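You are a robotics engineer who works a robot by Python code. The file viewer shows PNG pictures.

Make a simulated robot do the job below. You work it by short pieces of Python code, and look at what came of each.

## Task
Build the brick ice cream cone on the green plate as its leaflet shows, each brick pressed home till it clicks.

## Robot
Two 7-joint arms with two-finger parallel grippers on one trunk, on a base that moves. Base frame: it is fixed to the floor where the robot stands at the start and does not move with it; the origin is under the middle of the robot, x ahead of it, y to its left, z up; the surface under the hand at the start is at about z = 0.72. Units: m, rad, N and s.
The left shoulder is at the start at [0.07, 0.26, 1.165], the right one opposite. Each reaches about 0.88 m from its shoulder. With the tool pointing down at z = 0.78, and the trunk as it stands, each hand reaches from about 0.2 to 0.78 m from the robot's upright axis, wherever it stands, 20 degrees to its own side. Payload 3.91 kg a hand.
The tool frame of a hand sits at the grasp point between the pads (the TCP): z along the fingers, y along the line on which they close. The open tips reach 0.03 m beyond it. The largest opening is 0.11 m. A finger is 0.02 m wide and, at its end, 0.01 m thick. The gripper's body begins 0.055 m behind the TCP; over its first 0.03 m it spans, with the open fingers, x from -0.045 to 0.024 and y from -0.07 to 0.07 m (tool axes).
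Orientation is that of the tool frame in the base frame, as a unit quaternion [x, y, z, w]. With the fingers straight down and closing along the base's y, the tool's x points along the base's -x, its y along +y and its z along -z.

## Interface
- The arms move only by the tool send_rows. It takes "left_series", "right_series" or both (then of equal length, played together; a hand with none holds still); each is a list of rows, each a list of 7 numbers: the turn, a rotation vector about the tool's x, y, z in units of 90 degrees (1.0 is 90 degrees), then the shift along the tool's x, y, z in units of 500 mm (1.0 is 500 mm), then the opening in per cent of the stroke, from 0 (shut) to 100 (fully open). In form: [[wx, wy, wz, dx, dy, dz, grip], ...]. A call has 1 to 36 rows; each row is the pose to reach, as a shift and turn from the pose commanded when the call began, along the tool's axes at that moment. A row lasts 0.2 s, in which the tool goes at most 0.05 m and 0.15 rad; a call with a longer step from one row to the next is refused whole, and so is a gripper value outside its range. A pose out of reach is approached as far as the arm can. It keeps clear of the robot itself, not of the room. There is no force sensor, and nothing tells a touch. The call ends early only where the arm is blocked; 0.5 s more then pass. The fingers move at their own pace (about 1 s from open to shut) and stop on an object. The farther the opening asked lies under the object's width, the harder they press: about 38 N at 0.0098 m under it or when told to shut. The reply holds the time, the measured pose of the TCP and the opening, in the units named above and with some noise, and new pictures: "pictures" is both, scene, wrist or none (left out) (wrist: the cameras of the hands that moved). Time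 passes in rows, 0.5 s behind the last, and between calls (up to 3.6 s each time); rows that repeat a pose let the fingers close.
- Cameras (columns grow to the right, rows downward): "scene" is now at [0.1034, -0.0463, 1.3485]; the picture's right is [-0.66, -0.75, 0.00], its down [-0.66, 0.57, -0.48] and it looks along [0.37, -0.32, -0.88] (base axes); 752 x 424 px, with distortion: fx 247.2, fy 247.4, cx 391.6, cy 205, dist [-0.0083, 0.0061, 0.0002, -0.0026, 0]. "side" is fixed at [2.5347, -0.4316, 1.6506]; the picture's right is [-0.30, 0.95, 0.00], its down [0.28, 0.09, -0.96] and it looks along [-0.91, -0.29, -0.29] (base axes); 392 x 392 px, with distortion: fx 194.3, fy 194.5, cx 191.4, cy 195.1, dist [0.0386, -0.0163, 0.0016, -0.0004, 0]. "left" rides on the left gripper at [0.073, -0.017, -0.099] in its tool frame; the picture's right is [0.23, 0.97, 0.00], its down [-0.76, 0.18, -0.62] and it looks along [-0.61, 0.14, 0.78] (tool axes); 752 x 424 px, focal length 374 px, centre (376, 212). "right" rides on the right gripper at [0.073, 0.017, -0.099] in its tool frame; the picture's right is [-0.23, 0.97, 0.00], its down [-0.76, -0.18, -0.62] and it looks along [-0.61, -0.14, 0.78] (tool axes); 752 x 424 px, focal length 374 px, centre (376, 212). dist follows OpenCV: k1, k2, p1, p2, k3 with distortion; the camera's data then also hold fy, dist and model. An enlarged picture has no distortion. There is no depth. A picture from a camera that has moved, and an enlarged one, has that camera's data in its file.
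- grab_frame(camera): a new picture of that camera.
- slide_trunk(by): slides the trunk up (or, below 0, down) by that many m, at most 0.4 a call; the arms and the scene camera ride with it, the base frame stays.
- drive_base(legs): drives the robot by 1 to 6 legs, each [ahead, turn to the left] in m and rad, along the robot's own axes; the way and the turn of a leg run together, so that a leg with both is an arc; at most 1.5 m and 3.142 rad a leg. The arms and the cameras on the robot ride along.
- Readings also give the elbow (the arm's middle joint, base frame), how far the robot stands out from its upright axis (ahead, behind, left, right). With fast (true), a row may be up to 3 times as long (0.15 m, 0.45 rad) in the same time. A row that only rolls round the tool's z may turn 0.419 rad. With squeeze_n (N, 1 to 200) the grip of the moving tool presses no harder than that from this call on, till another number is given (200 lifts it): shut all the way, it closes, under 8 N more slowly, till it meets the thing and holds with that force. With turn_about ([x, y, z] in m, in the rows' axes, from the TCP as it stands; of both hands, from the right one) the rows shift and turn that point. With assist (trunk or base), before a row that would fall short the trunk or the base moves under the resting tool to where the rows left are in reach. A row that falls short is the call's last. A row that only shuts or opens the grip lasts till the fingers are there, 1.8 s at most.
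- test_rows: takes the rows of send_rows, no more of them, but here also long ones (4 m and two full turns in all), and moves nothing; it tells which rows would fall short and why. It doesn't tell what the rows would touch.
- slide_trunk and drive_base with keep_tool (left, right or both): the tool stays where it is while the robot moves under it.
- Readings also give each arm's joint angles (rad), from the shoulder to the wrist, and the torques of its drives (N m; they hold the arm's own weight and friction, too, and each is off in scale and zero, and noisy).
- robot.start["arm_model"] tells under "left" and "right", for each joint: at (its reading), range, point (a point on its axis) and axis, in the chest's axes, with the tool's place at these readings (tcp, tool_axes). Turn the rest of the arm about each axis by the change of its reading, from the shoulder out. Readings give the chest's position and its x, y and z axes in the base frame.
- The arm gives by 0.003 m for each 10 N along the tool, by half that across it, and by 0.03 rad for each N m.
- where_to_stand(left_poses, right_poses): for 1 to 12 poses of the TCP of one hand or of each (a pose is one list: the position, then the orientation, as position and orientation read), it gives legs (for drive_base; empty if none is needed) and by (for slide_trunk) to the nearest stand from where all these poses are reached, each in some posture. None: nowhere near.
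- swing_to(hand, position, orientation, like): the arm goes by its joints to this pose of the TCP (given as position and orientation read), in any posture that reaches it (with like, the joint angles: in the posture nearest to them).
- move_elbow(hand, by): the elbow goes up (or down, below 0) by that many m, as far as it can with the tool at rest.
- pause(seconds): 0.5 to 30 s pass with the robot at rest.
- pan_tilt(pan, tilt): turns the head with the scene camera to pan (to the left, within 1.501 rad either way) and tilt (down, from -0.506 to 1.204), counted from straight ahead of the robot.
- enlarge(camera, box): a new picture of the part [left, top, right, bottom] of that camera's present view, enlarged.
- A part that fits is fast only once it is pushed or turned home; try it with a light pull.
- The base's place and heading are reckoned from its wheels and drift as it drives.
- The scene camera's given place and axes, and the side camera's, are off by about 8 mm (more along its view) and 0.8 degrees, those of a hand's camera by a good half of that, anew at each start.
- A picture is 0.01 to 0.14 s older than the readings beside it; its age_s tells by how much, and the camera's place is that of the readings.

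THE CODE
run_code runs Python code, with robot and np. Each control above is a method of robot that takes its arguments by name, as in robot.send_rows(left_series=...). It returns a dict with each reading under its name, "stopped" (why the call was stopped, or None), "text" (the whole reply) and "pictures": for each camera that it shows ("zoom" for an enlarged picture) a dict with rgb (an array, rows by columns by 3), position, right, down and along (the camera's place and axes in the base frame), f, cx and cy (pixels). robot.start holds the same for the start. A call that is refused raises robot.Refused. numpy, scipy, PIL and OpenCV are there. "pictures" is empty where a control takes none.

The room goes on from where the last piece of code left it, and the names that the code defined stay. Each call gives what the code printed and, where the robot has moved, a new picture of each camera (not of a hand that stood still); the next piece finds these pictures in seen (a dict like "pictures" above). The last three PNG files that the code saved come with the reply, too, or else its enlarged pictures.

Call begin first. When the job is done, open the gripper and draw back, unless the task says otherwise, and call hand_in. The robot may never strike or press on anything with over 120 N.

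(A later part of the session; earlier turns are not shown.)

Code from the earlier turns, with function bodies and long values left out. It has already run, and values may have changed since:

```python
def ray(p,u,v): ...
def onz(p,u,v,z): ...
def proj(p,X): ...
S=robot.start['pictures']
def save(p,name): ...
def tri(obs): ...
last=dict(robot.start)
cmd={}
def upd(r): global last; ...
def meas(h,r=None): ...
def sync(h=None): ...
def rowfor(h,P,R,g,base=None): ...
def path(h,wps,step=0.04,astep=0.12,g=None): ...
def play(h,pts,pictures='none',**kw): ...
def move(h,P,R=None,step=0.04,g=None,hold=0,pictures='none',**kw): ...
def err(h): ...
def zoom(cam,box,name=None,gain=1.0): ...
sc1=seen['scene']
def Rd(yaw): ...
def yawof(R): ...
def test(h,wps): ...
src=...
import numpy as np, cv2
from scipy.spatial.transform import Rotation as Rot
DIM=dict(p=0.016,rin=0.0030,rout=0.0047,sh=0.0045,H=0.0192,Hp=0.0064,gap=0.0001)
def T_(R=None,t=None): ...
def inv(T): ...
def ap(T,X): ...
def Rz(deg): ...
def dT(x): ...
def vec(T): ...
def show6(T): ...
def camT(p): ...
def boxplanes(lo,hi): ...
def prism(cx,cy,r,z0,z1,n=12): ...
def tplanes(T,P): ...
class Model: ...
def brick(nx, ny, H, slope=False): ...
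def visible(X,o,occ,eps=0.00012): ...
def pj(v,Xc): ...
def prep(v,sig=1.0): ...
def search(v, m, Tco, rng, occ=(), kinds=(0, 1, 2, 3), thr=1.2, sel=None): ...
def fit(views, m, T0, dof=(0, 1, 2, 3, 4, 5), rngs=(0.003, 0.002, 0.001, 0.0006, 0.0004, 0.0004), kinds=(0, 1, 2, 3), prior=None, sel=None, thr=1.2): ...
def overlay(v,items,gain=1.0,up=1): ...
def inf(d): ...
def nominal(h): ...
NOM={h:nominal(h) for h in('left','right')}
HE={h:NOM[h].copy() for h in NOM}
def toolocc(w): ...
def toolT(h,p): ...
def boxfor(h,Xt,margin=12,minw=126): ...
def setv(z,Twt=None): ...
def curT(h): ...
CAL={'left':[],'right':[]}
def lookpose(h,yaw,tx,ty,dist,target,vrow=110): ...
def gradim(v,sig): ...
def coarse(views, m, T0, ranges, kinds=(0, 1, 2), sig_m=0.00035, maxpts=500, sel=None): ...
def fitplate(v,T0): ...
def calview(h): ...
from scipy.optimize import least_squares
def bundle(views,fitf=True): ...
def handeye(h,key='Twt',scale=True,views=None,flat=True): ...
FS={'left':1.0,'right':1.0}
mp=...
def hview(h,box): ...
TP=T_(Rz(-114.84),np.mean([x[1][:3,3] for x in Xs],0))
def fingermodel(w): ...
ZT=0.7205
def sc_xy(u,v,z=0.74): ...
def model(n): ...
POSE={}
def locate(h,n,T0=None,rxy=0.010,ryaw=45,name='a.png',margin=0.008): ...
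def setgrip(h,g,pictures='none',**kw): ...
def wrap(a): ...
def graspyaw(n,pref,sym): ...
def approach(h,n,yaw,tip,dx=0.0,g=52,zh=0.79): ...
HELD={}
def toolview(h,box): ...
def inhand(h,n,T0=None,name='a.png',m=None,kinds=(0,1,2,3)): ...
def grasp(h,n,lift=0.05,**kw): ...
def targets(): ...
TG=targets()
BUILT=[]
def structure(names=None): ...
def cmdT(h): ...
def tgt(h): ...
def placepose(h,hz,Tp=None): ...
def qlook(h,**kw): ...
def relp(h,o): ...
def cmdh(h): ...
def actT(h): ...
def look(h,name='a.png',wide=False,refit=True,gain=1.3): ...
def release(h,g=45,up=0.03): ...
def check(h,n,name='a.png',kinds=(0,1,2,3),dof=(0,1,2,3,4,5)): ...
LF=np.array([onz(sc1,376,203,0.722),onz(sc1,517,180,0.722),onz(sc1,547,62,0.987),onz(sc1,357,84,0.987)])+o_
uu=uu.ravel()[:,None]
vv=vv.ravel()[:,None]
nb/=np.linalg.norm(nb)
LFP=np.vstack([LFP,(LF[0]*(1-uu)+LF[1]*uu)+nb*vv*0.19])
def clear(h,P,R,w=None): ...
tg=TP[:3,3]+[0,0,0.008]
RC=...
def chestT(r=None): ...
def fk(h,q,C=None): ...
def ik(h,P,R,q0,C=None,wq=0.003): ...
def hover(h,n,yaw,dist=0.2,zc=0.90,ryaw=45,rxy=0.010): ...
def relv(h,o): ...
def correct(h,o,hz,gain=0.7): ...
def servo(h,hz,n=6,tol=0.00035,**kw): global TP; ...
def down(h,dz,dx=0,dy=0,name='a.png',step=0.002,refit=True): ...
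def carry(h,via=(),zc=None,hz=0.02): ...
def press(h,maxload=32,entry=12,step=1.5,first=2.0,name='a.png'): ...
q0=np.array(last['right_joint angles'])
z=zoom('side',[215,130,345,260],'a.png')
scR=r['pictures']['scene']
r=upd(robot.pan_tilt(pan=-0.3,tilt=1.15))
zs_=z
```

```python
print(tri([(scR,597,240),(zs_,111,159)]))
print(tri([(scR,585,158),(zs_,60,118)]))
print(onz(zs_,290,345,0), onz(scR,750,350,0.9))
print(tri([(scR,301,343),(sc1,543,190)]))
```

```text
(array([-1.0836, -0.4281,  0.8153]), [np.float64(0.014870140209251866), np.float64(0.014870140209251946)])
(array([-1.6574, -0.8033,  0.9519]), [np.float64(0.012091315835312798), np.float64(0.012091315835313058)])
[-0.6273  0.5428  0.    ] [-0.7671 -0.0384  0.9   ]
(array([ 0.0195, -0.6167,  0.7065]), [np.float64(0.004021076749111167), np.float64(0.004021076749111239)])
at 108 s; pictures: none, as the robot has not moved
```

```python
r=upd(robot.slide_trunk(by=0.15)); print(r['stopped'],r['right_position'])
r=upd(robot.drive_base(legs=[[0,0.27]])); print(r['stopped'],r['robot x, y, heading'],r['right_position'],r['left_position'])
sync()
P=np.array([0.30,-0.45,1.25]);R=Rd(185)
q1,e=ik('right',P,R,np.array([2.4,0.6,-2.2,2.0,-1.2,0.6,2.3]));print(q1,e)
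r=upd(robot.swing_to(hand='right',position=P.tolist(),orientation=Rot.from_matrix(R).as_quat().tolist(),like=q1.tolist())); print(r['text'])
cmd['right']=(P,R); print(err('right'))
```

```text
None [0.0764, -0.6283, 1.2712]
None [0.0001, -0.0002, -0.292] [0.2408, -0.5858, 1.2714] [0.4668, 0.2532, 1.1499]
[ 2.58    0.7834 -2.2421  2.1243 -1.3243  0.6206  2.3685] 4.365995831377495e-06
time: 118.1
left_position: [0.4675, 0.2556, 1.1506]
left_orientation: [0.532, 0.847, 0.001, -0.001]
left_width: 0.0663
left_joint angles: [2.4, 1.025, -2.201, 2.361, -1.363, 0.354, 1.988]
left_joint torques: [13.24, -8.51, 6.55, -2.68, 0.19, -0.14, -0.17]
left_elbow: [0.3872, 0.4794, 1.447]
right_position: [0.2998, -0.4503, 1.2519]
right_orientation: [-0.043, 0.999, 0.001, -0.002]
right_width: 0.1098
right_joint angles: [2.588, 0.785, -2.25, 2.124, -1.325, 0.627, 2.361]
right_joint torques: [13.38, -9.35, 7.76, -3.99, -0.15, -0.23, -0.06]
right_elbow: [0.0774, -0.5579, 1.53]
trunk travel left (down, up): [-0.81, 0.13]
robot x, y, heading: [0.0002, -0.0002, -0.292]
stands out: [0.47, 0.284, 0.646, 0.59]
chest position: [0.0016, -0.0007, 1.2996]
chest axes: [[0.9563, -0.2923, 0.0001], [0.2923, 0.9563, -0.0002], [0.0, 0.0002, 1.0]]
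head pan, tilt: [-0.3, 1.148]
(array([-0.2, -0.3,  1.9]), array([ 0.1045,  0.234 , -0.0707]))
at 118 s; pictures: scene, right, left, side
```

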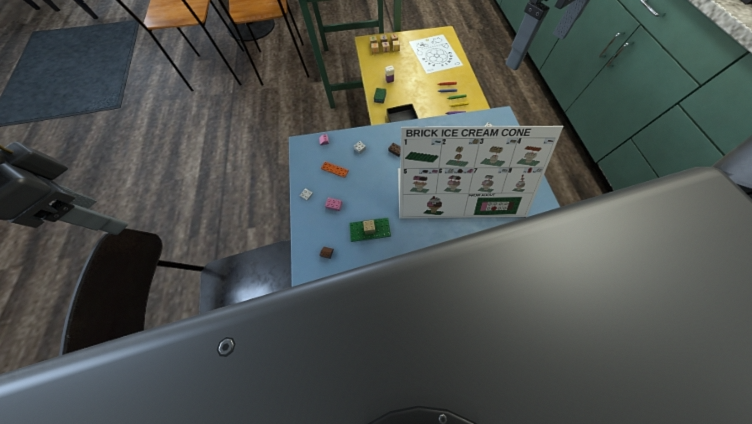

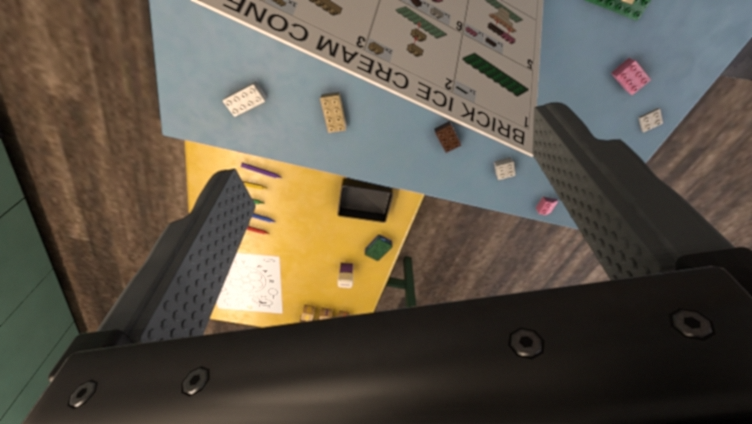

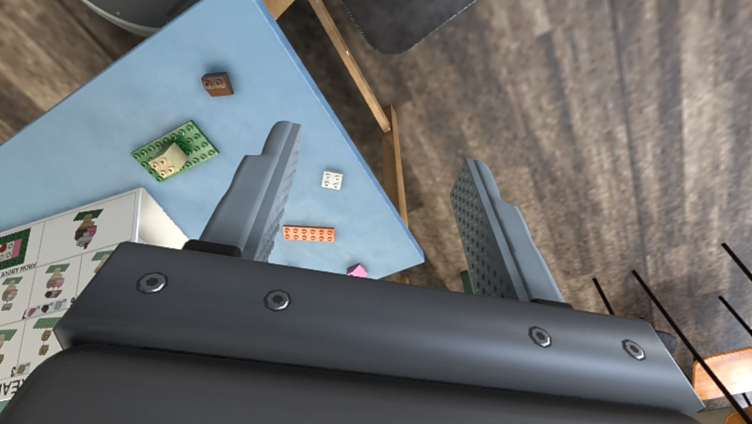

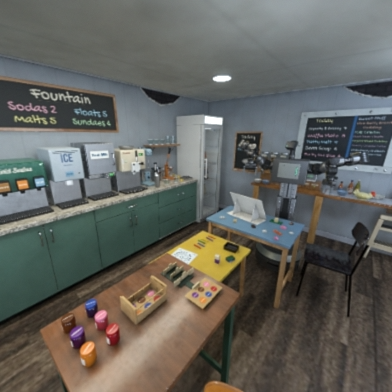

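```python
def armclear(h,q=None):
    T,pts=fk(h,last[h+'_joint angles'] if q is None else q,chestT())
    S_=np.vstack([np.linspace(pts[i],pts[i+1],8) for i in range(2,6)])
    return round(min(np.linalg.norm(LFP-s,axis=1).min() for s in S_)-0.06,3)
def resync(h):
    A=[]
    for i in range(1): upd(robot.pause(seconds=0.5)); A.append(meas(h)[0])
    R=meas(h)[1]; cmd[h]=(np.mean(A,0),R)
r=upd(robot.slide_trunk(by=-0.135)); sync(); print(r['right_position'],r['chest position'])
w=[(np.array([0.30,-0.15,1.06]),Rd(215)),(np.array([0.31,-0.135,0.91]),Rd(225))]
print(test('right',w+[lookpose('right',*c,tg) for c in RC]))
for P,R in w:
    r=move('right',P,R,hold=1); print(r['right_joint angles'],r['right_elbow'],armclear('right'),clear('right',P,R),err('right'))
```

```text
[0.3004, -0.4499, 1.1167] [0.0008, -0.0007, 1.1667]
right hand would fall short: row 5, 6, 7 (row 5: joint 5, 7 at its end (1 is at the shoulder); short by 0.006 m and 0.209 rad; another posture of the arm reaches the last pose; with assist the robot looks for a place from which the rows are in reach)
[2.356, 0.124, -1.831, 2.311, -0.918, 0.469, 2.902] [0.2481, -0.367, 1.4247] 0.238 0.143260924733568 (array([-0.9,  1.2, -2.8]), array([-0.2186, -0.0689,  0.1662]))
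[2.021, -0.068, -2.049, 2.264, -0.911, 0.049, 2.728] [0.3364, -0.3204, 1.3186] 0.16 0.08037882947648575 (array([-0.3,  0.2, -1.4]), array([-0.3357, -0.3871,  0.0282]))
at 124 s; pictures: scene, right, left, side
```

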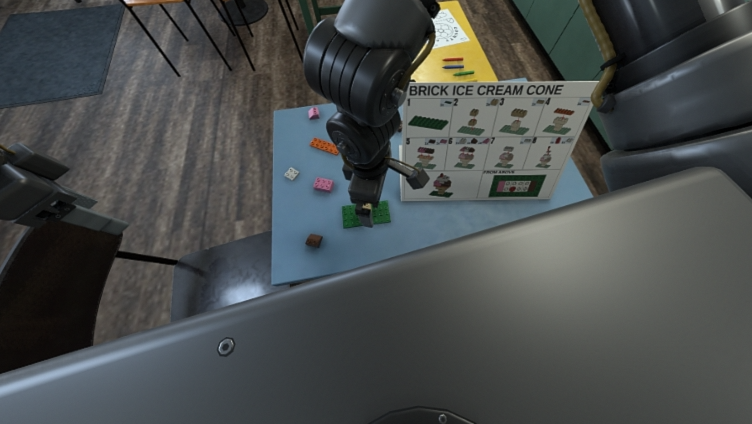

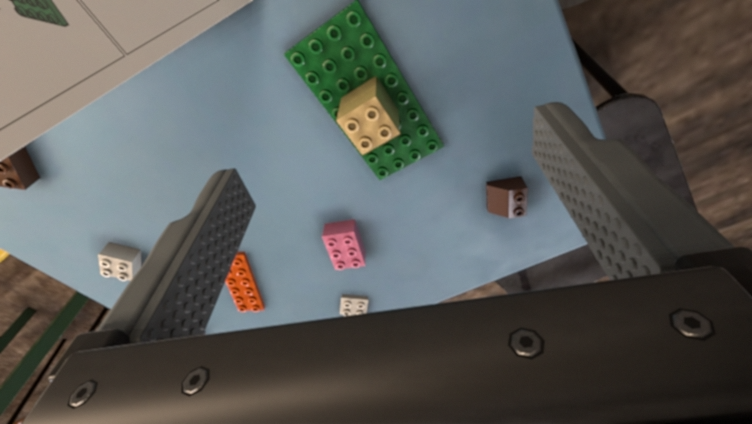

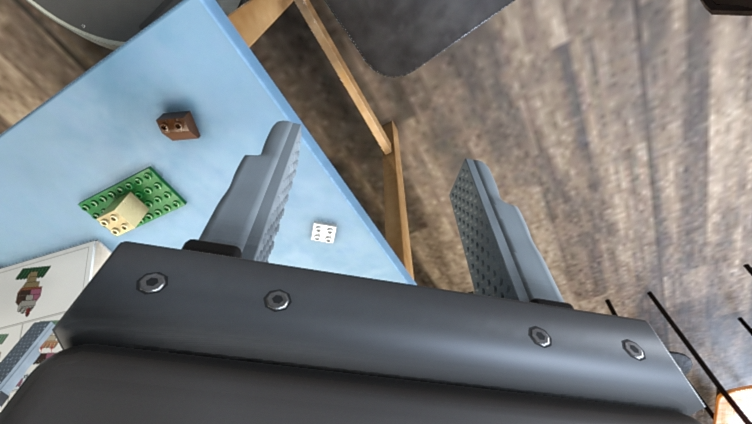

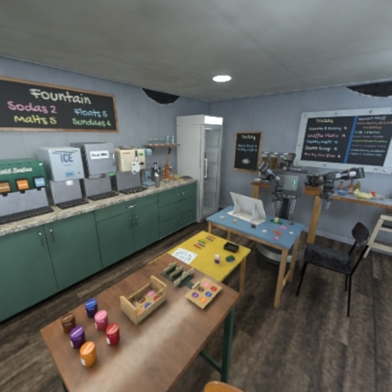

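```python
def plateonly():
    m=Model().merge(mp,np.eye(4))
    for n in BUILT: m.merge(model(n),TG[n],edges=False)
    return m
def calview(h,rg=0.007,ry=0.014):
    m=plateonly()
    v=hview(h,boxfor(h,ap(inv(curT(h))@TP,structure().X)))
    T,s=coarse([v],m,TP,{0:(rg,0.0007),1:(rg,0.0007),2:(0.008,0.002),5:(ry,0.014)})
    T,I=fit([v],m,T,rngs=(0.001,0.0008,0.0006,0.0005,0.0004,0.0004),kinds=(0,1,2))
    v['Tco']=v['Tcw']@T; v['I']=inf(I); v['q']=last[h+'_joint angles']; CAL[h].append(v)
    print(show6(T),I['rms'],I['frac'],err(h)[0],armclear(h)); return v
v=calview('right',rg=0.014,ry=0.028)
save(overlay(v,[(structure(),inv(v['Tcw'])@v['Tco'],(255,0,0))],gain=1.3,up=1.5),'a.png')
```

```text
[ 345.93 -118.73  723.67   -1.05    0.86 -115.46] 0.072 0.8 [-0.3  0.2 -1.4] 0.16
at 124 s; pictures: a.png
```

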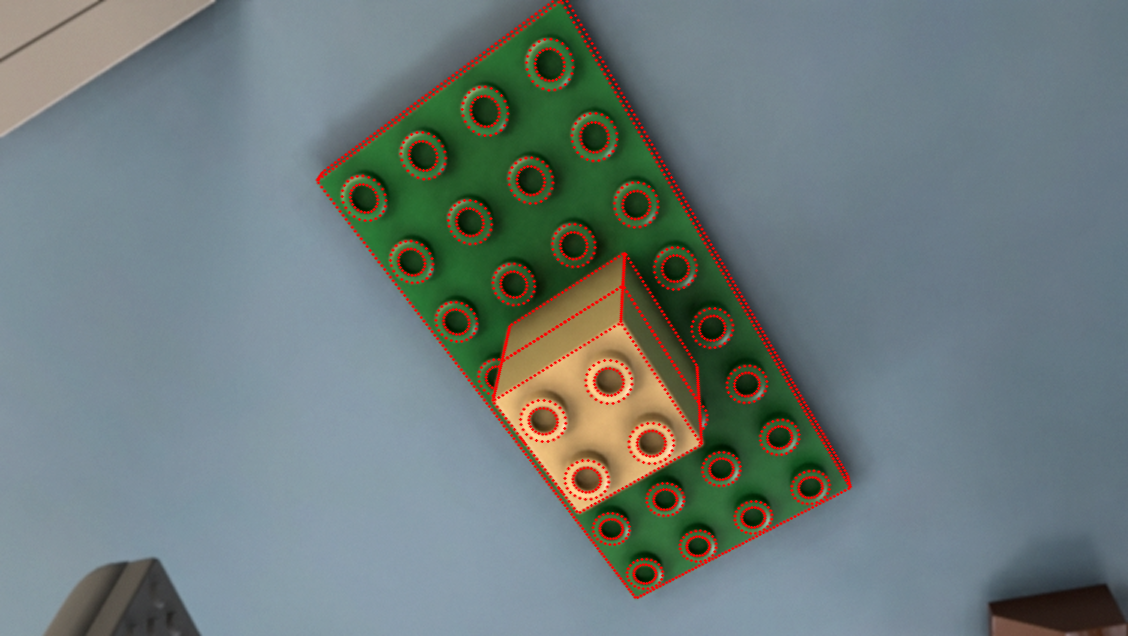

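```python
tg=TP[:3,3]+[0,0,0.012]
RC=[(220,0,0,0.22),(245,0,0,0.22),(245,12,0,0.225),(245,-12,0,0.225),(235,0,-18,0.23),(245,0,15,0.225),(275,0,0,0.22),(305,0,0,0.23),(305,0,15,0.23),(275,0,0,0.29),(245,0,0,0.29)]
for c in RC:
    P,R=lookpose('right',*c,tg)
    pts=path('right',[(P,R)]); mc=min(clear('right',p,r) for p,r,g in pts); t=test('right',[(P,R)])
    low=min((P+R@np.array([0,s*0.06,0.03]))[2] for s in(-1,1))
    if mc<0.025 or 'every row' not in t or low<0.785: print('skip',c,mc,low,t[:80]); continue
    r=move('right',P,R,hold=2)
    if r['stopped']: break
    v=calview('right',rg=0.009)
mp_=mp; mp=plateonly()
s=bundle(CAL['right']); print('d rin,rout,sh,size,Hp,f%',s.x[:6], np.median(np.abs(s.fun)))
mp=mp_
FS['right']*=1+s.x[5]*0.01
for k,v in enumerate(CAL['right']):
    v['f']*=1+s.x[5]*0.01; v['Tco']=v['Tco']@dT(s.x[6+6*k:12+6*k]*[1e-3,1e-3,1e-3,1e-2,1e-2,1e-2])
Xs=[handeye('right',k,False) for k in('Twt','read','cmd')]
save(overlay(v,[(structure(),inv(v['Tcw'])@v['Tco'],(255,0,0))],gain=1.3),'a.png')
```

```text
[ 347.33 -118.57  725.03   -0.82    0.58 -115.42] 0.069 0.84 [ 1.4652 -1.6171 -3.7942] 0.118
[ 347.34 -119.99  724.24   -0.9     0.66 -115.3 ] 0.074 0.76 [-0.6556 -0.5743 -1.3942] 0.115
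[ 345.8  -118.93  723.57   -1.14    0.58 -115.43] 0.07 0.81 [ 1.1818 -0.3437 -1.0712] 0.15
[ 348.59 -120.87  722.76   -0.85    0.49 -115.22] 0.068 0.76 [ 0.6232 -0.331  -1.6968] 0.079
[ 346.01 -120.81  722.67   -0.9     1.   -115.18] 0.073 0.69 [-0.7205 -0.4921 -2.5563] 0.093
[ 348.02 -119.67  724.02   -1.51    0.93 -115.44] 0.064 0.85 [ 0.1966 -1.1845 -1.4644] 0.155
[ 348.12 -122.11  723.67   -1.01   -0.01 -115.35] 0.067 0.75 [-0.7103  0.1803 -1.5942] 0.109
[ 349.27 -124.32  723.43   -0.89   -0.53 -115.38] 0.066 0.8 [-1.6977 -0.1985 -2.2774] 0.107
[ 347.3  -121.58  723.6    -1.21   -0.27 -115.39] 0.07 0.84 [ 1.166  -0.2252 -1.6984] 0.164
[ 346.87 -122.01  723.25   -0.95   -0.12 -115.27] 0.07 0.67 [ 0.594   1.1131 -2.7764] 0.119
[ 346.56 -120.46  724.08   -1.2     0.3  -115.26] 0.076 0.64 [-0.958   0.4311 -2.9764] 0.134
d rin,rout,sh,size,Hp,f% [-0.0812  0.0449  0.3583  0.0376 -0.4127 -0.5311] 0.07036093832678351
Twt cam in tool [ 71.7282  17.1253 -91.9277] d [ 0.42 -3.43  6.31 -0.43 -0.74 -0.15] 
 plate [ 350.63 -120.19  717.84   -0.06    0.04 -115.67] scale 0.0 
 sd [ 0.6691  0.8433  1.057   1.1849  3.0447  3.9264  0.4338  0.4559  1.249
  0.7937  0.8022  4.7937 50.    ] 
 rms [0.4502 0.4854 0.6328 0.1903 0.1557 0.0635]
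read cam in tool [ 72.3277  18.3891 -94.3194] d [ 1.52 -2.62  3.9  -0.41 -0.72 -0.15] 
 plate [ 349.49 -119.48  721.33   -0.07    0.06 -115.64] scale 0.0 
 sd [ 0.6681  0.8419  1.0538  1.1848  3.0413  3.9194  0.4341  0.4556  1.2452
  0.7938  0.8021  4.7858 50.    ] 
 rms [0.3772 0.6363 0.5006 0.2126 0.161  0.0812]
cmd cam in tool [ 71.6571  18.0922 -93.3684] d [ 1.38 -2.65  5.09 -0.41 -0.89 -0.41] 
 plate [ 350.11 -118.8   722.46   -0.07    0.07 -115.67] scale 0.0 
 sd [ 0.669   0.8381  1.0507  1.1848  3.0329  3.9114  0.4342  0.4557  1.2406
  0.7938  0.802   4.774  50.    ] 
 rms [0.6392 0.4844 0.517  0.2181 0.2297 0.1487]
at 140 s; pictures: scene, right, side, a.png
```

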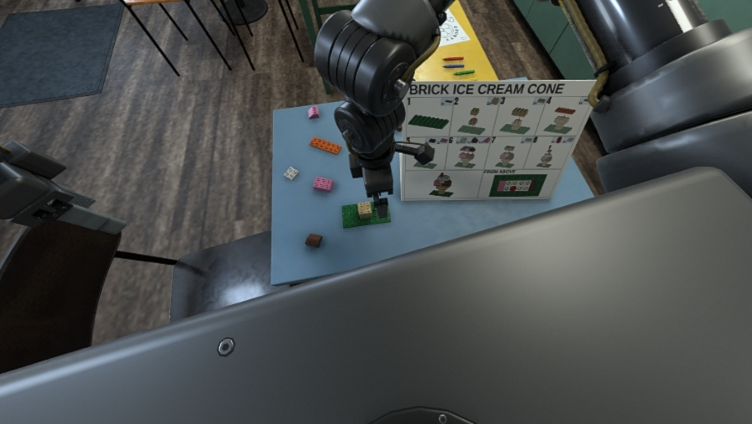

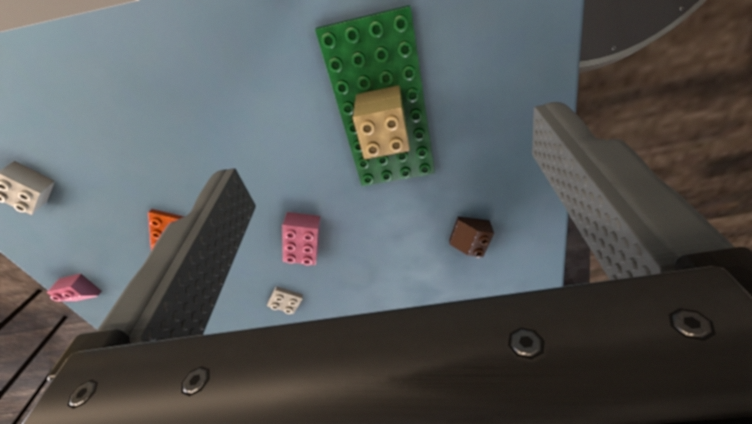

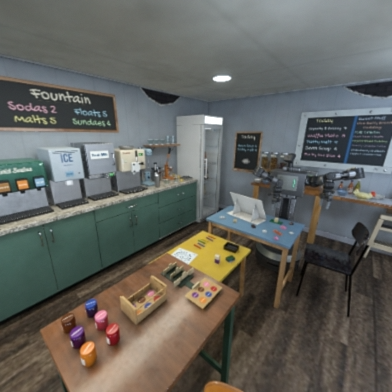

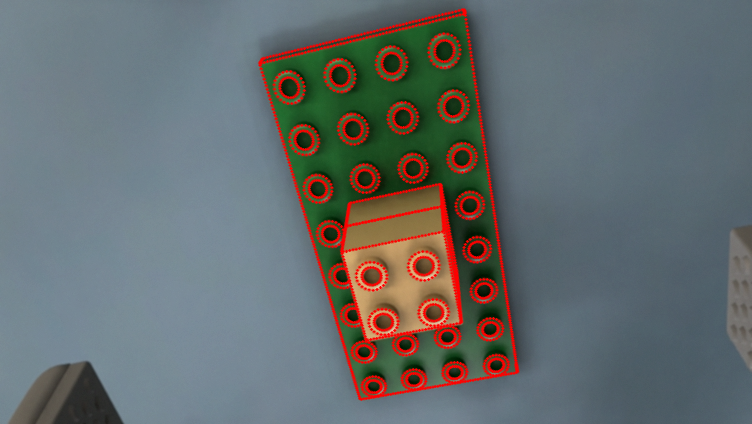

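```python
HE['right']=NOM['right']@dT(np.mean([vec(inv(NOM['right'])@x[0]) for x in Xs[:2]],0)); HE['right'][:3,3]=[0.0721,0.0179,-0.0938]
def recal(h,pairs):
    # world-frame offset between my tracked command and the readings
    def res(x):
        E=dT(x);o=[]
        for c,r_ in pairs:
            e=vec(inv(r_)@E@c);o.append(np.r_[e[:3]/0.0008,e[3:]/0.003])
        return np.concatenate(o+[x[3:]/0.004])
    x=least_squares(res,np.zeros(6),x_scale=1e-3).x;T=dT(x)@cmdT(h);print('recal',show6(inv(cmdT(h))@T));cmd[h]=(T[:3,3],T[:3,:3])
recal('right',[(v['cmd'],v['read']) for v in CAL['right']])
TP=T_(Rz(-115.66),[0.3498,-0.1196,ZT])
v1=hview('right',[165,160,315,245]); v2=hview('right',[450,90,600,175])
fm=fingermodel(0.1098)
save(np.vstack([overlay(v,[(fm,v['Twt'],(255,0,0),())],gain=1.5) for v in(v1,v2)]),'a.png')
ms=structure()
for v in CAL['right']:
    setv(v); T=inv(v['Tcw'])@v['Tco']; mb=model('tanB')
    T1,I1=fit([v],mb,T@TG['tanB'],rngs=(0.001,0.0006,0.0004,0.0004),kinds=(0,1,2),dof=(0,1,2)); print(show6(inv(T@TG['tanB'])@T1)[:3],I1['frac'],end='; ')
```

```text
recal [ 0.2   0.05  2.06  0.28  0.04 -0.12]
[ 1.6  -1.42  4.35] 0.79; [ 0.8  -0.59  2.28] 0.91; [ 1.15 -0.42  2.77] 0.8; [ 1.08 -0.82  2.42] 0.85; [ 1.17 -0.08  2.91] 0.71; [ 1.39 -0.5   1.8 ] 0.8; [ 0.73 -0.77  3.37] 0.73; [1.23 0.06 2.97] 0.73; [0.78 0.53 2.5 ] 0.87; [ 0.72 -0.29  3.66] 0.65; [2.02 0.36 4.75] 0.67; [ 2.12 -0.65  4.7 ] 0.73;
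at 140 s; pictures: a.png
```

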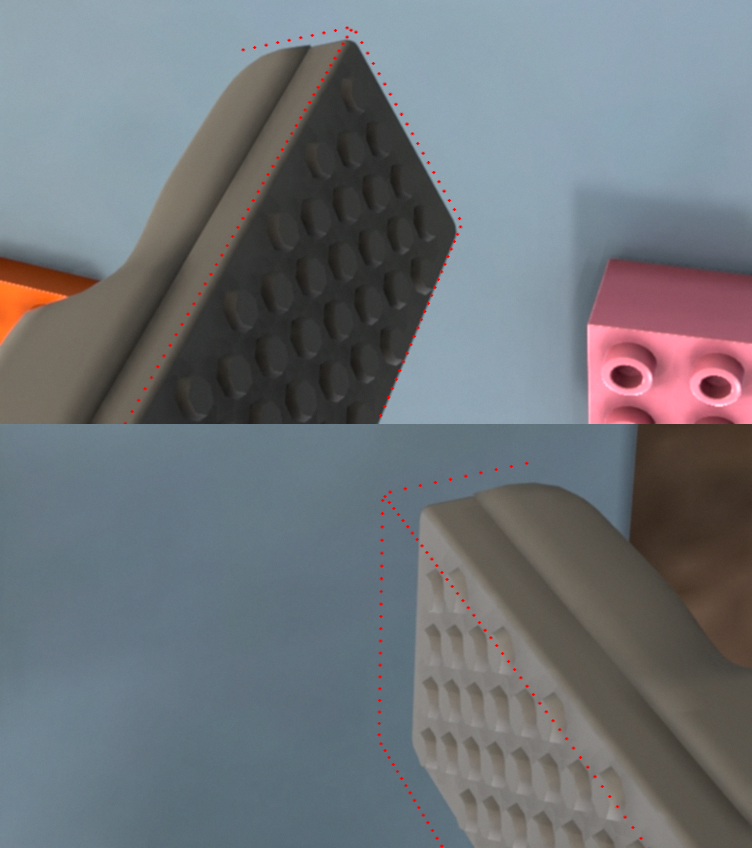

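```python
src2=src.replace("""    if '_g' not in v:
        im=np.sqrt(v['rgb'].astype(np.float32)+8)*16
        v['_g']=[gaussian_filter(im[...,c],sig) for c in range(3)]
    return v['_g']""","""    key='_g%.2f'%GAM[0]
    if key not in v:
        im=((v['rgb'].astype(np.float32)+2)/255)**GAM[0]
        v[key]=[gaussian_filter(im[...,c],sig) for c in range(3)]
    return v[key]""").replace("""        G=G+(pr[:,2:]-pr[:,:-2])**2""","""        lo=pr.min(1,keepdims=True);hi=pr.max(1,keepdims=True)
        k=(np.sqrt(255*hi**(1/GAM[0])+6)-np.sqrt(255*lo**(1/GAM[0])+6))*16/(hi-lo+1e-9)
        G=G+((pr[:,2:]-pr[:,:-2])*k)**2""")
GAM=[1.0]
DIM_=dict(DIM); exec(src2); DIM.update(DIM_)
def trial(g):
    GAM[0]=g; mo=plateonly(); mb=model('tanB'); out=[]
    for v in CAL['right']:
        T,I=fit([v],mo,inv(v['Tcw'])@v['Tco'],rngs=(0.0006,0.0004,0.0004),kinds=(0,1,2)); row=[]
        for kinds in[(0,1,2),(1,2),(1,),(0,)]:
            T1,I1=fit([v],mb,T@TG['tanB'],rngs=(0.001,0.0006,0.0004,0.0004),kinds=kinds,dof=(0,1,2)); row+=list(show6(inv(T@TG['tanB'])@T1)[:3])
        out.append(row+[I['frac']])
    print(g,np.mean(out,0).round(2),np.std(out,0).round(2)[2::3])
for g in(0.5,1.0,1.6,2.2): trial(g)
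z=zoom('right',[320,70,445,170],'a.png')
```

```text
0.5 [ 1.45 -0.28  3.11 -0.17 -0.15 -0.43 -0.31 -0.11 -0.66  1.52 -0.27  3.29
  0.76] [1.   0.34 0.43 0.99]
1.0 [ 1.13 -0.35  2.4  -0.1  -0.26 -0.28 -0.1  -0.25 -0.26  1.23 -0.34  2.66
  0.8 ] [0.79 0.23 0.21 0.8 ]
1.6 [ 0.81 -0.4   1.65 -0.05 -0.34 -0.16 -0.01 -0.34 -0.05  0.96 -0.32  2.05
  0.8 ] [0.53 0.33 0.26 0.61]
2.2 [ 0.6  -0.42  1.17  0.01 -0.41 -0.08  0.11 -0.42  0.18  0.73 -0.33  1.52
  0.78] [0.37 0.49 0.47 0.47]
at 140 s; pictures: a.png
```

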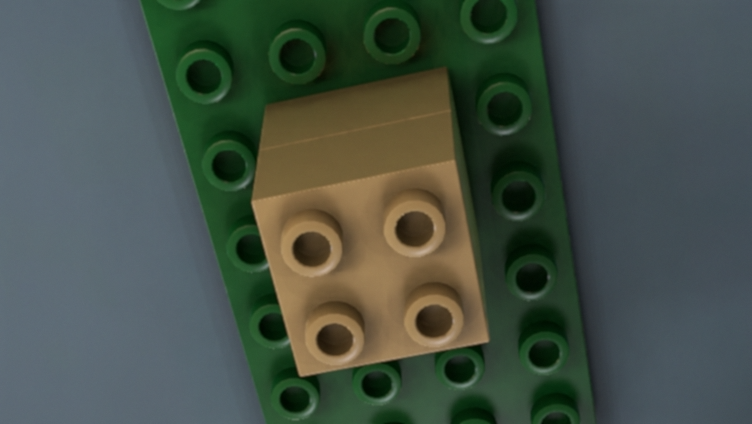

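```python
GAM[0]=2.2
res_={}
for h in('left','right'):
    for rep in range(2):
        mp=brick(8,4,DIM['Hp']); mp_=mp
        if h=='right': mp=plateonly()
        for v in CAL[h]:
            setv(v); T,I=fit([v],mp,inv(v['Tcw'])@v['Tco'],rngs=(0.0006,0.0004,0.0004),kinds=(0,1,2)); v['Tco']=v['Tcw']@T; v['I']=inf(I)
        s=bundle(CAL[h]); x=s.x*1e-3
        mp=mp_
        FS[h]*=1+s.x[5]*0.01
        for k,v in enumerate(CAL[h]):
            v['f']*=1+s.x[5]*0.01; v['Tco']=v['Tco']@dT(s.x[6+6*k:12+6*k]*[1e-3,1e-3,1e-3,1e-2,1e-2,1e-2])
        DIM['rin']+=x[0];DIM['rout']+=x[1];DIM['sh']+=x[2];DIM['gap']-=x[3]
    print(h,{k:round(v*1000,3) for k,v in DIM.items()},'dHp',s.x[4],FS[h],np.median(np.abs(s.fun)),np.mean([v['I']['frac'] for v in CAL[h]])); res_[h]=dict(DIM)
```

```text
left {'p': 16.0, 'rin': np.float64(2.97), 'rout': np.float64(4.6), 'sh': np.float64(4.013), 'H': 19.2, 'Hp': 6.4, 'gap': np.float64(0.359)} dHp 0.2773147405177228 0.9912117649500399 0.07758968658282522 0.7899999999999999
right {'p': 16.0, 'rin': np.float64(2.96), 'rout': np.float64(4.576), 'sh': np.float64(4.494), 'H': 19.2, 'Hp': 6.4, 'gap': np.float64(0.319)} dHp -0.29423511674107566 0.9947831565567528 0.07730004954627986 0.7883333333333334
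at 140 s; pictures: none, as the robot has not moved
```

```python
DIM.update(rin=0.002965,rout=0.00459,sh=0.00425,gap=0.00033); mp=brick(8,4,DIM['Hp'])
FS0=dict(FS)
def fit(views,m,T0,dof=(0,1,2,3,4,5),rngs=(0.003,0.002,0.001,0.0006,0.0004,0.0004),kinds=(0,1,2,3),prior=None,sel=None,thr=1.2):
    T=T0.copy();dof=list(dof);N=len(m.X)
    Gi=getattr(m,'G',np.zeros(N,int));Wt=getattr(m,'W',np.ones(N));B=getattr(m,'B',np.zeros((N,3)))
    rad=m.X-m.C;rad/=np.linalg.norm(rad,axis=1)[:,None]+1e-12;box=(m.K==0)|(m.K==3)
    sg=np.sign((m.X-B).round(5))*[1,1,0]
    dirs=[]
    for g in np.unique(Gi):
        s=Gi==g
        dirs+=[rad*(s&(m.K==1))[:,None],rad*(s&(m.K==2))[:,None],sg*(s&box)[:,None],np.array([0,0,1.])*(s&box)[:,None]]
    dirs=np.array(dirs);q=np.zeros(len(dirs));nd=len(dof)
    for rng in rngs:
        M=[search(v,m,v['Tcw']@T,rng,v.get('occ',()),kinds,sel=sel,thr=thr) for v in views]
        def lin(T,q):
            r=[];J=[]
            for v,(i,uv,n,g,_) in zip(views,M):
                Tc=v['Tcw']@T;X=m.X[i]+np.einsum('k,knj->nj',q,dirs[:,i]);Xc=ap(Tc,X)
                r.append(((pj(v,Xc)-uv)*n).sum(1)*Xc[:,2]/v['f'])
                d=np.c_[n,-(n*Xc[:,:2]).sum(1)/Xc[:,2]]@Tc[:3,:3]
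                J.append(np.c_[np.c_[d,np.cross(X,d)][:,dof],np.einsum('nj,knj->nk',d,dirs[:,i])])
            return np.concatenate(r),np.vstack(J)
        g=np.concatenate([x[3] for x in M]);w0=np.minimum(g/5,1)*np.concatenate([Wt[x[0]] for x in M])
        if len(g)<10: return T,dict(n=0,rms=9,sd=np.zeros(6),frac=0,M=M,q=q)
        for it in range(6):
            r,J=lin(T,q);c=max(rng*0.35,0.00012);w=w0/(1+(r/c)**2)**2
            A=J.T@(J*w[:,None])/0.0003**2;b=J.T@(w*r)/0.0003**2
            pw=np.r_[np.full(nd,1e-6) if prior is None else 1/np.array(prior,float)[dof]**2,np.full(len(q),1/(0.00005 if rng>0.0005 else 0.0001)**2)]
            A=A+np.diag(pw);b=b+pw*np.r_[vec(inv(T0)@T)[dof],q]
            dx=-np.linalg.solve(A,b);x=np.zeros(6);x[dof]=dx[:nd];T=T@dT(x);q=q+dx[nd:]
    r,J=lin(T,q);sd=np.zeros(6);sd[dof]=np.sqrt(np.diag(np.linalg.inv(A)))[:nd]
    nv=sum(len(x[4]) for x in M)
    return T,dict(n=len(r),rms=round(float(np.sqrt((w*r*r).sum()/w.sum())*1000),3),frac=round(float((np.abs(r)<0.0002).sum()/max(nv,1)),2),sd=np.r_[sd[:3]*1000,np.degrees(sd[3:])].round(2),M=M,q=(q*1000).round(2))
def structure(names=None):
    m=Model().merge(mp,np.eye(4));m.G=np.zeros(len(m.X),int);m.B=np.zeros((len(m.X),3))
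    for k,n in enumerate(BUILT if names is None else names):
        b=model(n);m.merge(b,TG[n]);m.G=np.r_[m.G,np.full(len(b.X),k+1)];m.B=np.r_[m.B,np.tile(TG[n][:3,3],(len(b.X),1))]
    m.W=np.where(m.X[:,2]>max(m.X[:,2].max()-0.045,0.012),2.5,1.0)
    return m
for h in('left','right'):
    mo=mp if h=='left' else plateonly()
    for v in CAL[h]:
        T,I=fit([v],mo,inv(v['Tcw'])@v['Tco'],rngs=(0.0006,0.0004,0.0004),kinds=(0,1,2)); v['Tco']=v['Tcw']@T
    print(h,I['q'],HE[h][:3,3],show6(inv(NOM[h])@HE[h]))
    for k in (('cmd',) if h=='left' else ())+('read','Twt'): handeye(h,k,False)
mb=model('tanB');out=[]
for v in CAL['right']:
    T=inv(v['Tcw'])@v['Tco'];T1,I1=fit([v],mb,T@TG['tanB'],rngs=(0.001,0.0006,0.0004,0.0004),kinds=(0,1,2),dof=(0,1,2)); out.append(show6(inv(T@TG['tanB'])@T1)[:3])
print(np.mean(out,0),np.std(out,0),I1['q'])
```

```text
left [-0.02  0.06 -0.08  0.  ] [ 0.0773 -0.021  -0.1059] [-2.93  0.39 -8.53  0.15  0.33  0.08]
cmd cam in tool [  77.2995  -20.6675 -105.615 ] d [-2.61  0.24 -8.27  0.13  0.22  0.11] 
 plate [ 350.35 -121.46  720.58   -0.04    0.04 -115.01] scale 0.0 
 sd [ 0.6828  0.8723  0.9441  1.1784  3.0797  3.5939  0.4375  0.4495  1.1803
  0.7948  0.799   4.5499 50.    ] 
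 rms [0.4456 0.4234 0.6767 0.2234 0.1729 0.094 ]
read cam in tool [  76.9551  -20.0253 -105.764 ] d [-2.06  0.71 -8.09  0.11  0.11  0.16] 
 plate [ 350.82 -122.11  720.53   -0.03    0.04 -115.02] scale 0.0 
 sd [ 0.685   0.8775  0.9461  1.1788  3.0946  3.6061  0.4374  0.4497  1.186
  0.7948  0.7992  4.5695 50.    ] 
 rms [0.4912 0.2678 0.9046 0.1538 0.1125 0.0924]
Twt cam in tool [  77.7274  -19.9814 -105.614 ] d [-1.84  0.03 -8.43  0.1   0.02  0.23] 
 plate [ 350.63 -121.36  720.63   -0.01    0.05 -115.07] scale 0.0 
 sd [ 0.6849  0.8777  0.9474  1.1788  3.0993  3.6139  0.4373  0.4499  1.1871
  0.7947  0.7992  4.5788 50.    ] 
 rms [0.4815 0.6253 0.7198 0.1653 0.1183 0.0582]
right [-0.06  0.03 -0.04 -0.14] [ 0.0721  0.0179 -0.0938] [ 1.09 -2.68  4.51 -0.42 -0.73 -0.15]
read cam in tool [ 72.2589  18.2858 -94.078 ] d [ 1.43 -2.7   4.15 -0.4  -0.69 -0.16] 
 plate [ 349.49 -119.53  721.57   -0.09    0.03 -115.61] scale 0.0 
 sd [ 0.6678  0.8417  1.0537  1.1849  3.0415  3.9182  0.4343  0.4553  1.2452
  0.7938  0.8021  4.7848 50.    ] 
 rms [0.3745 0.6262 0.437  0.2908 0.1449 0.0771]
Twt cam in tool [ 71.6593  17.0228 -91.6872] d [ 0.34 -3.51  6.56 -0.42 -0.72 -0.16] 
 plate [ 350.62 -120.23  718.08   -0.08    0.01 -115.64] scale 0.0 
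 sd [ 0.6688  0.8431  1.057   1.185   3.0449  3.9251  0.4341  0.4557  1.249
  0.7937  0.8022  4.7926 50.    ] 
 rms [0.4397 0.4982 0.6873 0.2793 0.1463 0.0627]
[ 0.0792 -0.2542  0.1233] [0.0999 0.1928 0.1072] [-0.02 -0.04  0.08 -0.01]
at 140 s; pictures: none, as the robot has not moved
```

```python
BIAS={'left':np.zeros(3),'right':np.zeros(3)}
HE['left']=NOM['left']@T_(Rot.from_rotvec(np.radians([0.12,0.14,0.16])).as_matrix()); HE['left'][:3,3]=[0.0773,-0.0203,-0.1057]
top=(LF[0]*(1-uu)+LF[1]*uu)*0.15+(LF[3]*(1-uu)+LF[2]*uu)*0.85
LFP=np.vstack([LFP,((LF[0]*(1-uu)+LF[1]*uu)+nb*0.195)*(1-vv)+top*vv])
pr=S['right']
a,b=onz(pr,337,78,0.74),onz(pr,350,135,0.74); print(a,b,np.degrees(np.arctan2(*(b-a)[[1,0]])))
POSE['tan4']=T_(Rz(np.degrees(np.arctan2(*(b-a)[[1,0]]))),[0.483,-0.55,ZT])
a,b=onz(pr,187,112,0.73),onz(pr,229,84,0.73); print(a,b,np.degrees(np.arctan2(*(b-a)[[1,0]])))
POSE['white4']=T_(Rz(np.degrees(np.arctan2(*(b-a)[[1,0]]))),[0.442,-0.696,ZT])
def gopath(h,wps,step=0.04,minc=0.02,**kw):
    pts=path(h,wps,step=step); mc=min(clear(h,p,r) for p,r,g in pts); t=test(h,[(np.array(p,float),cmd[h][1] if r is None else r) for p,r in wps])
    assert mc>minc and 'every row' in t,(mc,t)
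    r=play(h,pts+[pts[-1]]*2,**kw); print('clear',round(mc,3),'arm',armclear(h),r[h+'_joint angles'],r[h+'_elbow'],err(h)[0].round(1)); return r
r=gopath('right',[([0.30,-0.15,1.06],Rd(235)),([0.36,-0.3,1.07],Rd(215)),([0.49,-0.55,1.06],Rd(190))])
r=gopath('right',[([0.48,-0.55,0.92],Rd(185))])
```

```text
[ 0.4499 -0.5455  0.74  ] [ 0.5174 -0.5499  0.74  ] -3.7438328040192355
[ 0.4513 -0.728   0.73  ] [ 0.4324 -0.6654  0.73  ] 106.85088901168373
clear 0.042 arm 0.211 [2.122, 0.445, -2.361, 1.08, -1.346, 0.681, 1.613] [0.2455, -0.496, 1.3309] [ 0.3 -0.6 -2.2]
clear 0.063 arm 0.116 [1.89, 0.564, -2.262, 1.241, -1.166, 0.419, 1.854] [0.2469, -0.5374, 1.2518] [-2.8 -0.7 -0.7]
at 146 s; pictures: scene, right, side
```

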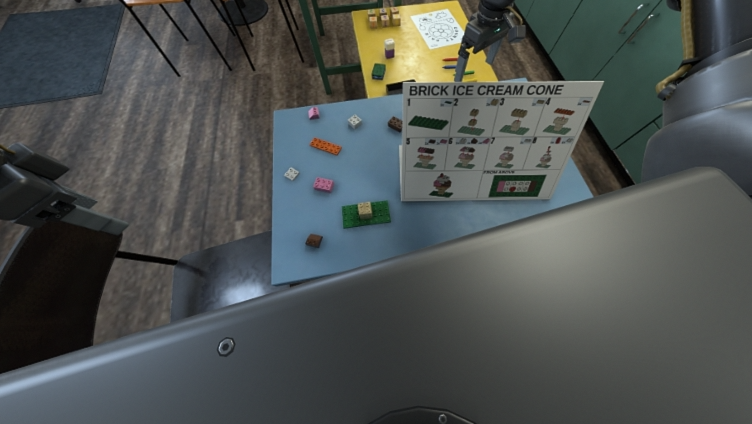

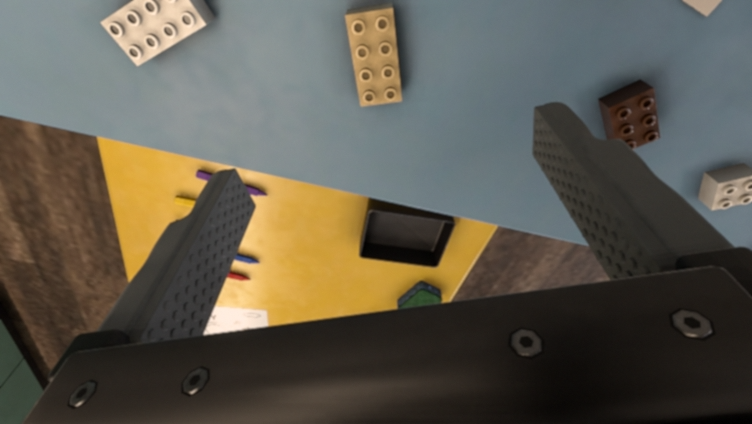

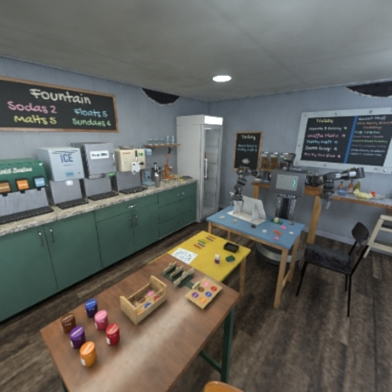

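```python
def armclearC(h,q,C):
    T,pts=fk(h,q,C); S_=np.vstack([np.linspace(pts[i],pts[i+1],8) for i in range(2,6)])
    return round(min(np.linalg.norm(LFP-s,axis=1).min() for s in S_)-0.06,3)
v,T=locate('right','tan4',ryaw=12)
q=np.array(last['right_joint angles'])
for n,yaw in(('tan4',176),('white4',287)):
  for dz in(0,0.05,0.1):
    C=chestT();C[2,3]+=dz
    q1,e=ik('right',np.r_[POSE[n][:2,3],0.755],Rd(yaw),q,C);print(n,dz,q1.round(2),round(e,4),fk('right',q1,C)[1][3],armclearC('right',q1,C),round(clear('right',np.r_[POSE[n][:2,3],0.755],Rd(yaw),0.06),3))
```

```text
tan4 [ 488.14 -554.16  722.35    0.      0.     -0.55] -> [ 488.7  -554.27  720.5 ] {'n': 527, 'rms': 0.039, 'frac': 0.99, 'sd': array([0.1 , 0.03, 0.32, 0.  , 0.  , 0.05]), 'q': array([ 0.02, -0.02,  0.11,  0.04])} score 0.92
tan4 0 [ 1.54  0.48 -2.25  0.96 -0.95  0.35  1.96] 0.0 [ 0.2775 -0.5163  1.1339] 0.051 0.048
tan4 0.05 [ 1.42  0.42 -2.28  0.82 -0.88  0.38  1.93] 0.0 [ 0.2852 -0.4979  1.1431] 0.053 0.048
tan4 0.1 [ 1.3   0.33 -2.36  0.6  -0.77  0.49  1.94] 0.0 [ 0.292  -0.4669  1.1457] 0.047 0.048
white4 0 [ 1.48  0.52 -2.56  0.59 -0.75  0.73 -0.15] 0.0001 [ 0.2579 -0.5333  1.1084] 0.036 0.113
white4 0.05 [ 1.27  0.42 -2.56  0.27 -0.71  0.86 -0.18] 0.0097 [ 0.2632 -0.5001  1.0861] 0.016 0.113
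white4 0.1 [ 1.17  0.41 -2.56  0.23 -0.58  0.83 -0.08] 0.0525 [ 0.2522 -0.4923  1.1039] 0.02 0.113
at 146 s; pictures: a.png
```

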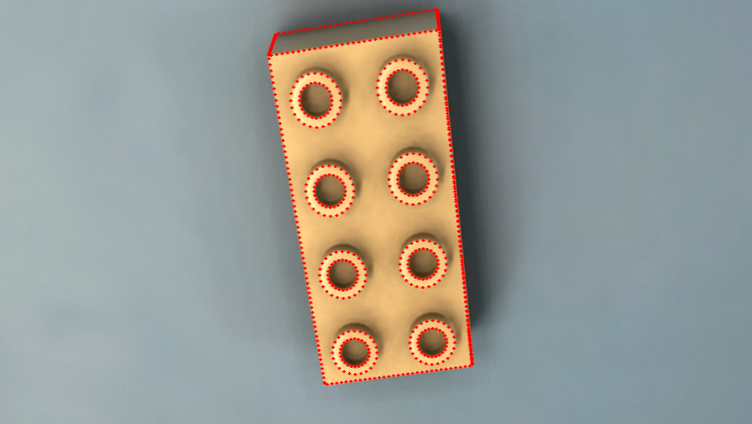

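```python
yaw=graspyaw('tan4',180,180); c=POSE['tan4'][:3,3]
r=gopath('right',[([c[0],c[1],0.83],Rd(yaw))],step=0.02)
r=upd(robot.move_elbow(hand='right',by=0.04)); print(r['stopped'],r['right_elbow'],r['right_joint angles'],armclear('right'),err('right'))
r=gopath('right',[([c[0],c[1],0.795],Rd(yaw))],step=0.015)
z=zoom('side',[210,155,280,225],'a.png',1.3)
z=zoom('scene',[420,0,700,157],'b.png',1.3)
```

```text
clear 0.054 arm 0.102 [1.686, 0.534, -2.206, 1.093, -1.089, 0.347, 1.895] [0.2635, -0.5324, 1.1823] [-1.1 -1.  -1.4]
None [0.2776, -0.514, 1.216] [1.787, 0.461, -2.541, 1.173, -0.794, 0.492, 2.1] 0.107 (array([-0.6979, -0.8303, -1.7   ]), array([ 0.1151,  0.114 , -0.0263]))
clear 0.061 arm 0.082 [1.698, 0.463, -2.485, 1.11, -0.808, 0.456, 2.061] [0.2802, -0.5171, 1.184] [-0.1 -2.1 -0.9]
at 150 s; pictures: scene, right, side, a.png, b.png
```

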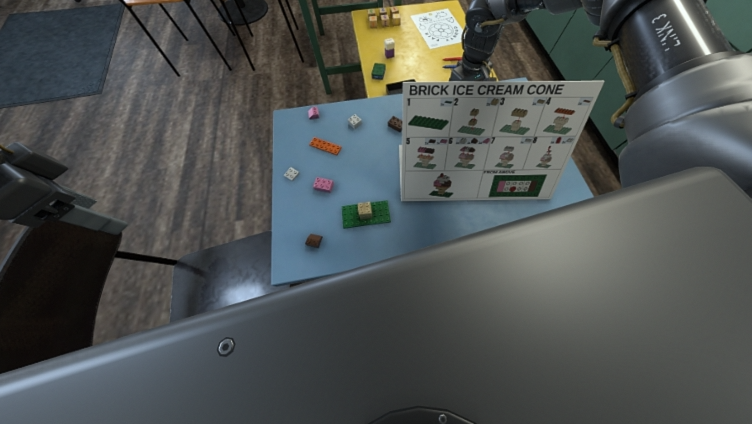

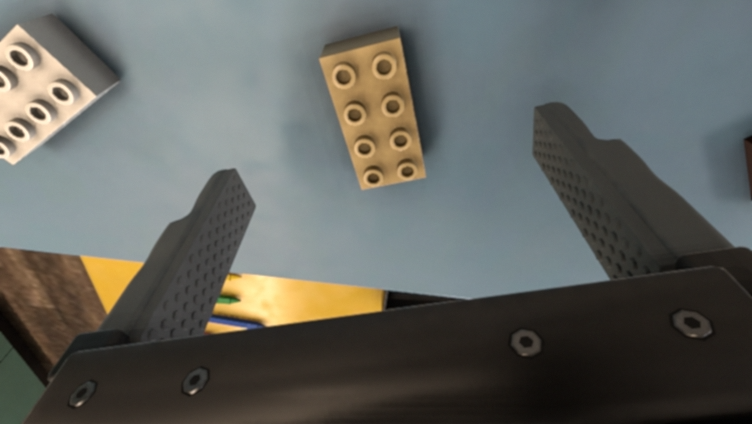

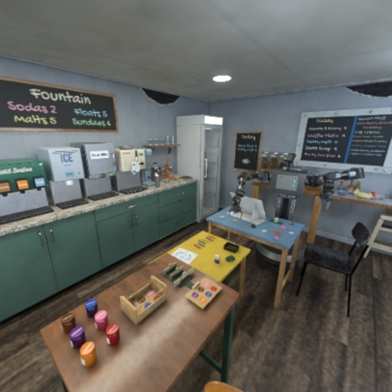

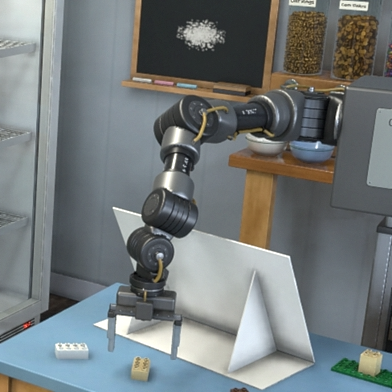

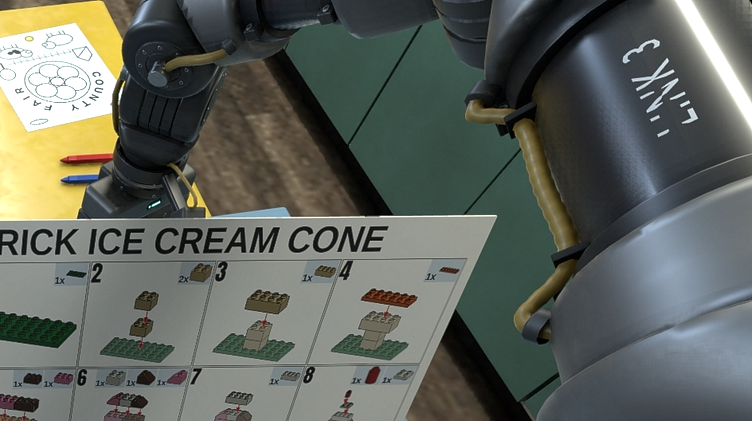

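```python
r=approach('right','tan4',yaw,0.005); print(armclear('right'))
v=grasp('right','tan4')
```

```text
tan4 [ 486.28 -552.71  721.43    0.      0.     -0.38] -> [ 486.73 -552.82  720.5 ] {'n': 529, 'rms': 0.042, 'frac': 0.97, 'sd': array([0.1 , 0.03, 0.19, 0.  , 0.  , 0.05]), 'q': array([ 0.02, -0.03,  0.11,  0.04])} score 0.91
tan4 [ 486.33 -553.34  720.48    0.      0.     -0.27] -> [ 486.31 -553.33  720.5 ] {'n': 516, 'rms': 0.051, 'frac': 0.93, 'sd': array([0.1 , 0.03, 0.16, 0.  , 0.  , 0.06]), 'q': array([ 0.01, -0.03,  0.1 ,  0.05])} score 0.9
brick in tool [ 0.4  -0.52 35.02  0.    0.    0.  ] err (array([-1.5299, -0.1809,  1.1   ]), array([ 0.0004,  0.1146, -0.3036]))
0.053
width 0.0304
in hand [ 0.13  1.37 34.88  0.05 -0.17  0.45] {'n': 502, 'rms': 0.046, 'frac': 0.97, 'sd': array([0.15, 0.06, 0.19, 0.16, 0.13, 0.07]), 'q': array([ 0.  , -0.02,  0.08,  0.02])} w 0.0304
at 155 s; pictures: scene, right, side, b.png, a.png
```

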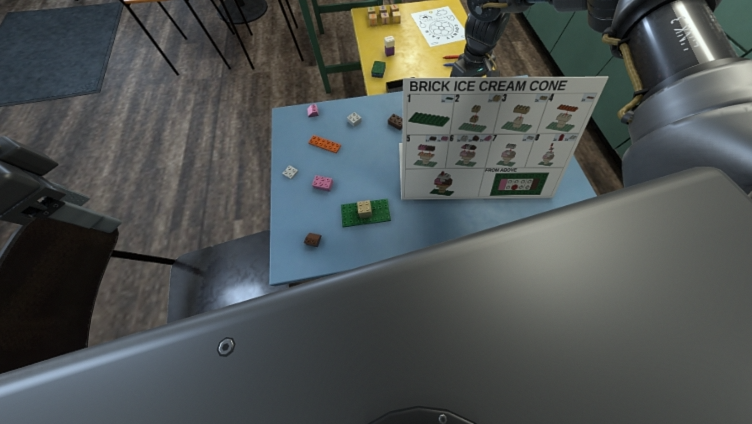

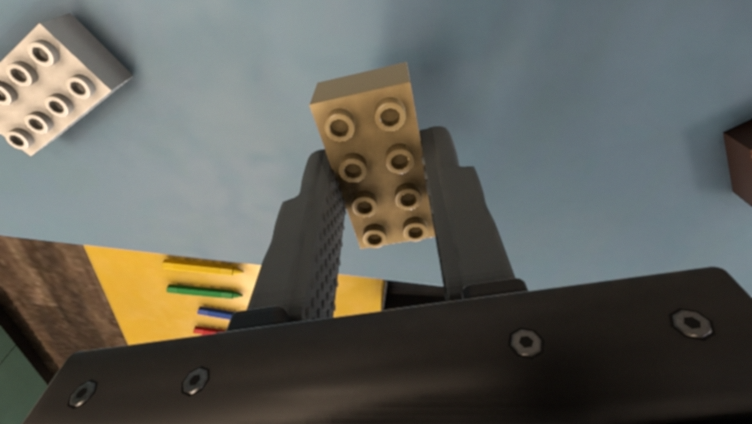

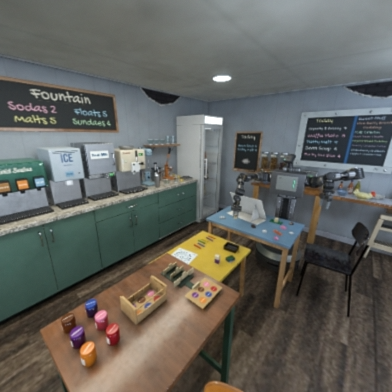

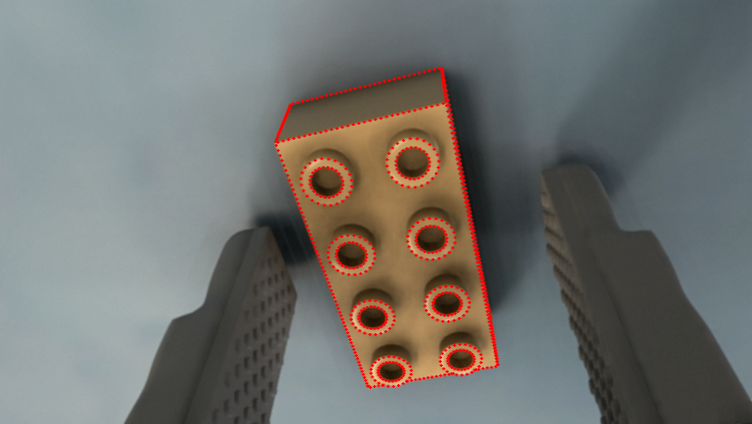

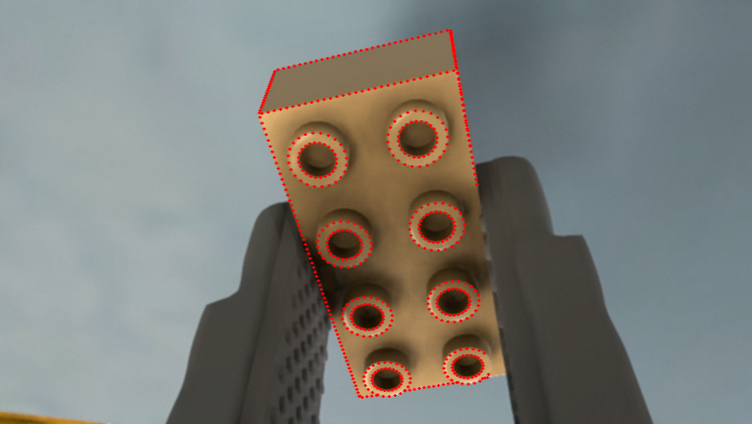

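```python
E=T_(Rz(0.45),[0,0.00137,0]); HE['right']=inv(E)@HE['right']; HELD['right']=('tan4',inv(E)@HELD['right'][1])
c=cmd['right'][0]
r=gopath('right',[([c[0],c[1],1.0],None),([c[0]-0.02,c[1]+0.01,1.075],Rd(190)),([0.36,-0.3,1.08],Rd(215)),([0.33,-0.13,1.06],Rd(240)),([0.345,-0.12,0.9],Rd(244))],step=0.035)
r=move('right',*placepose('right',0.025),step=0.015,hold=2)
o=servo('right',0.0058,wide=True)
```

```text
clear 0.055 arm 0.15 [1.955, -0.049, -1.972, 2.126, -1.016, 0.115, 2.29] [0.3429, -0.328, 1.2826] [-1.1 -0.6 -0.7]
servo [ 0.65 -0.76 23.28] [ 0.53  0.25 -0.69] pl [ 353.05 -120.08  721.19   -0.21    0.37 -114.89] 0.89 0.95
servo [ 0.05 -1.31  6.12] [ 0.49  0.25 -0.21] pl [ 351.59 -119.84  721.92   -0.18    0.29 -114.69] 0.9 0.94
servo [-0.08  0.09  6.18] [0.58 0.26 0.33] pl [ 351.46 -119.87  721.57   -0.19    0.34 -115.01] 0.91 0.94
at 165 s; pictures: scene, right, side, a.png
```

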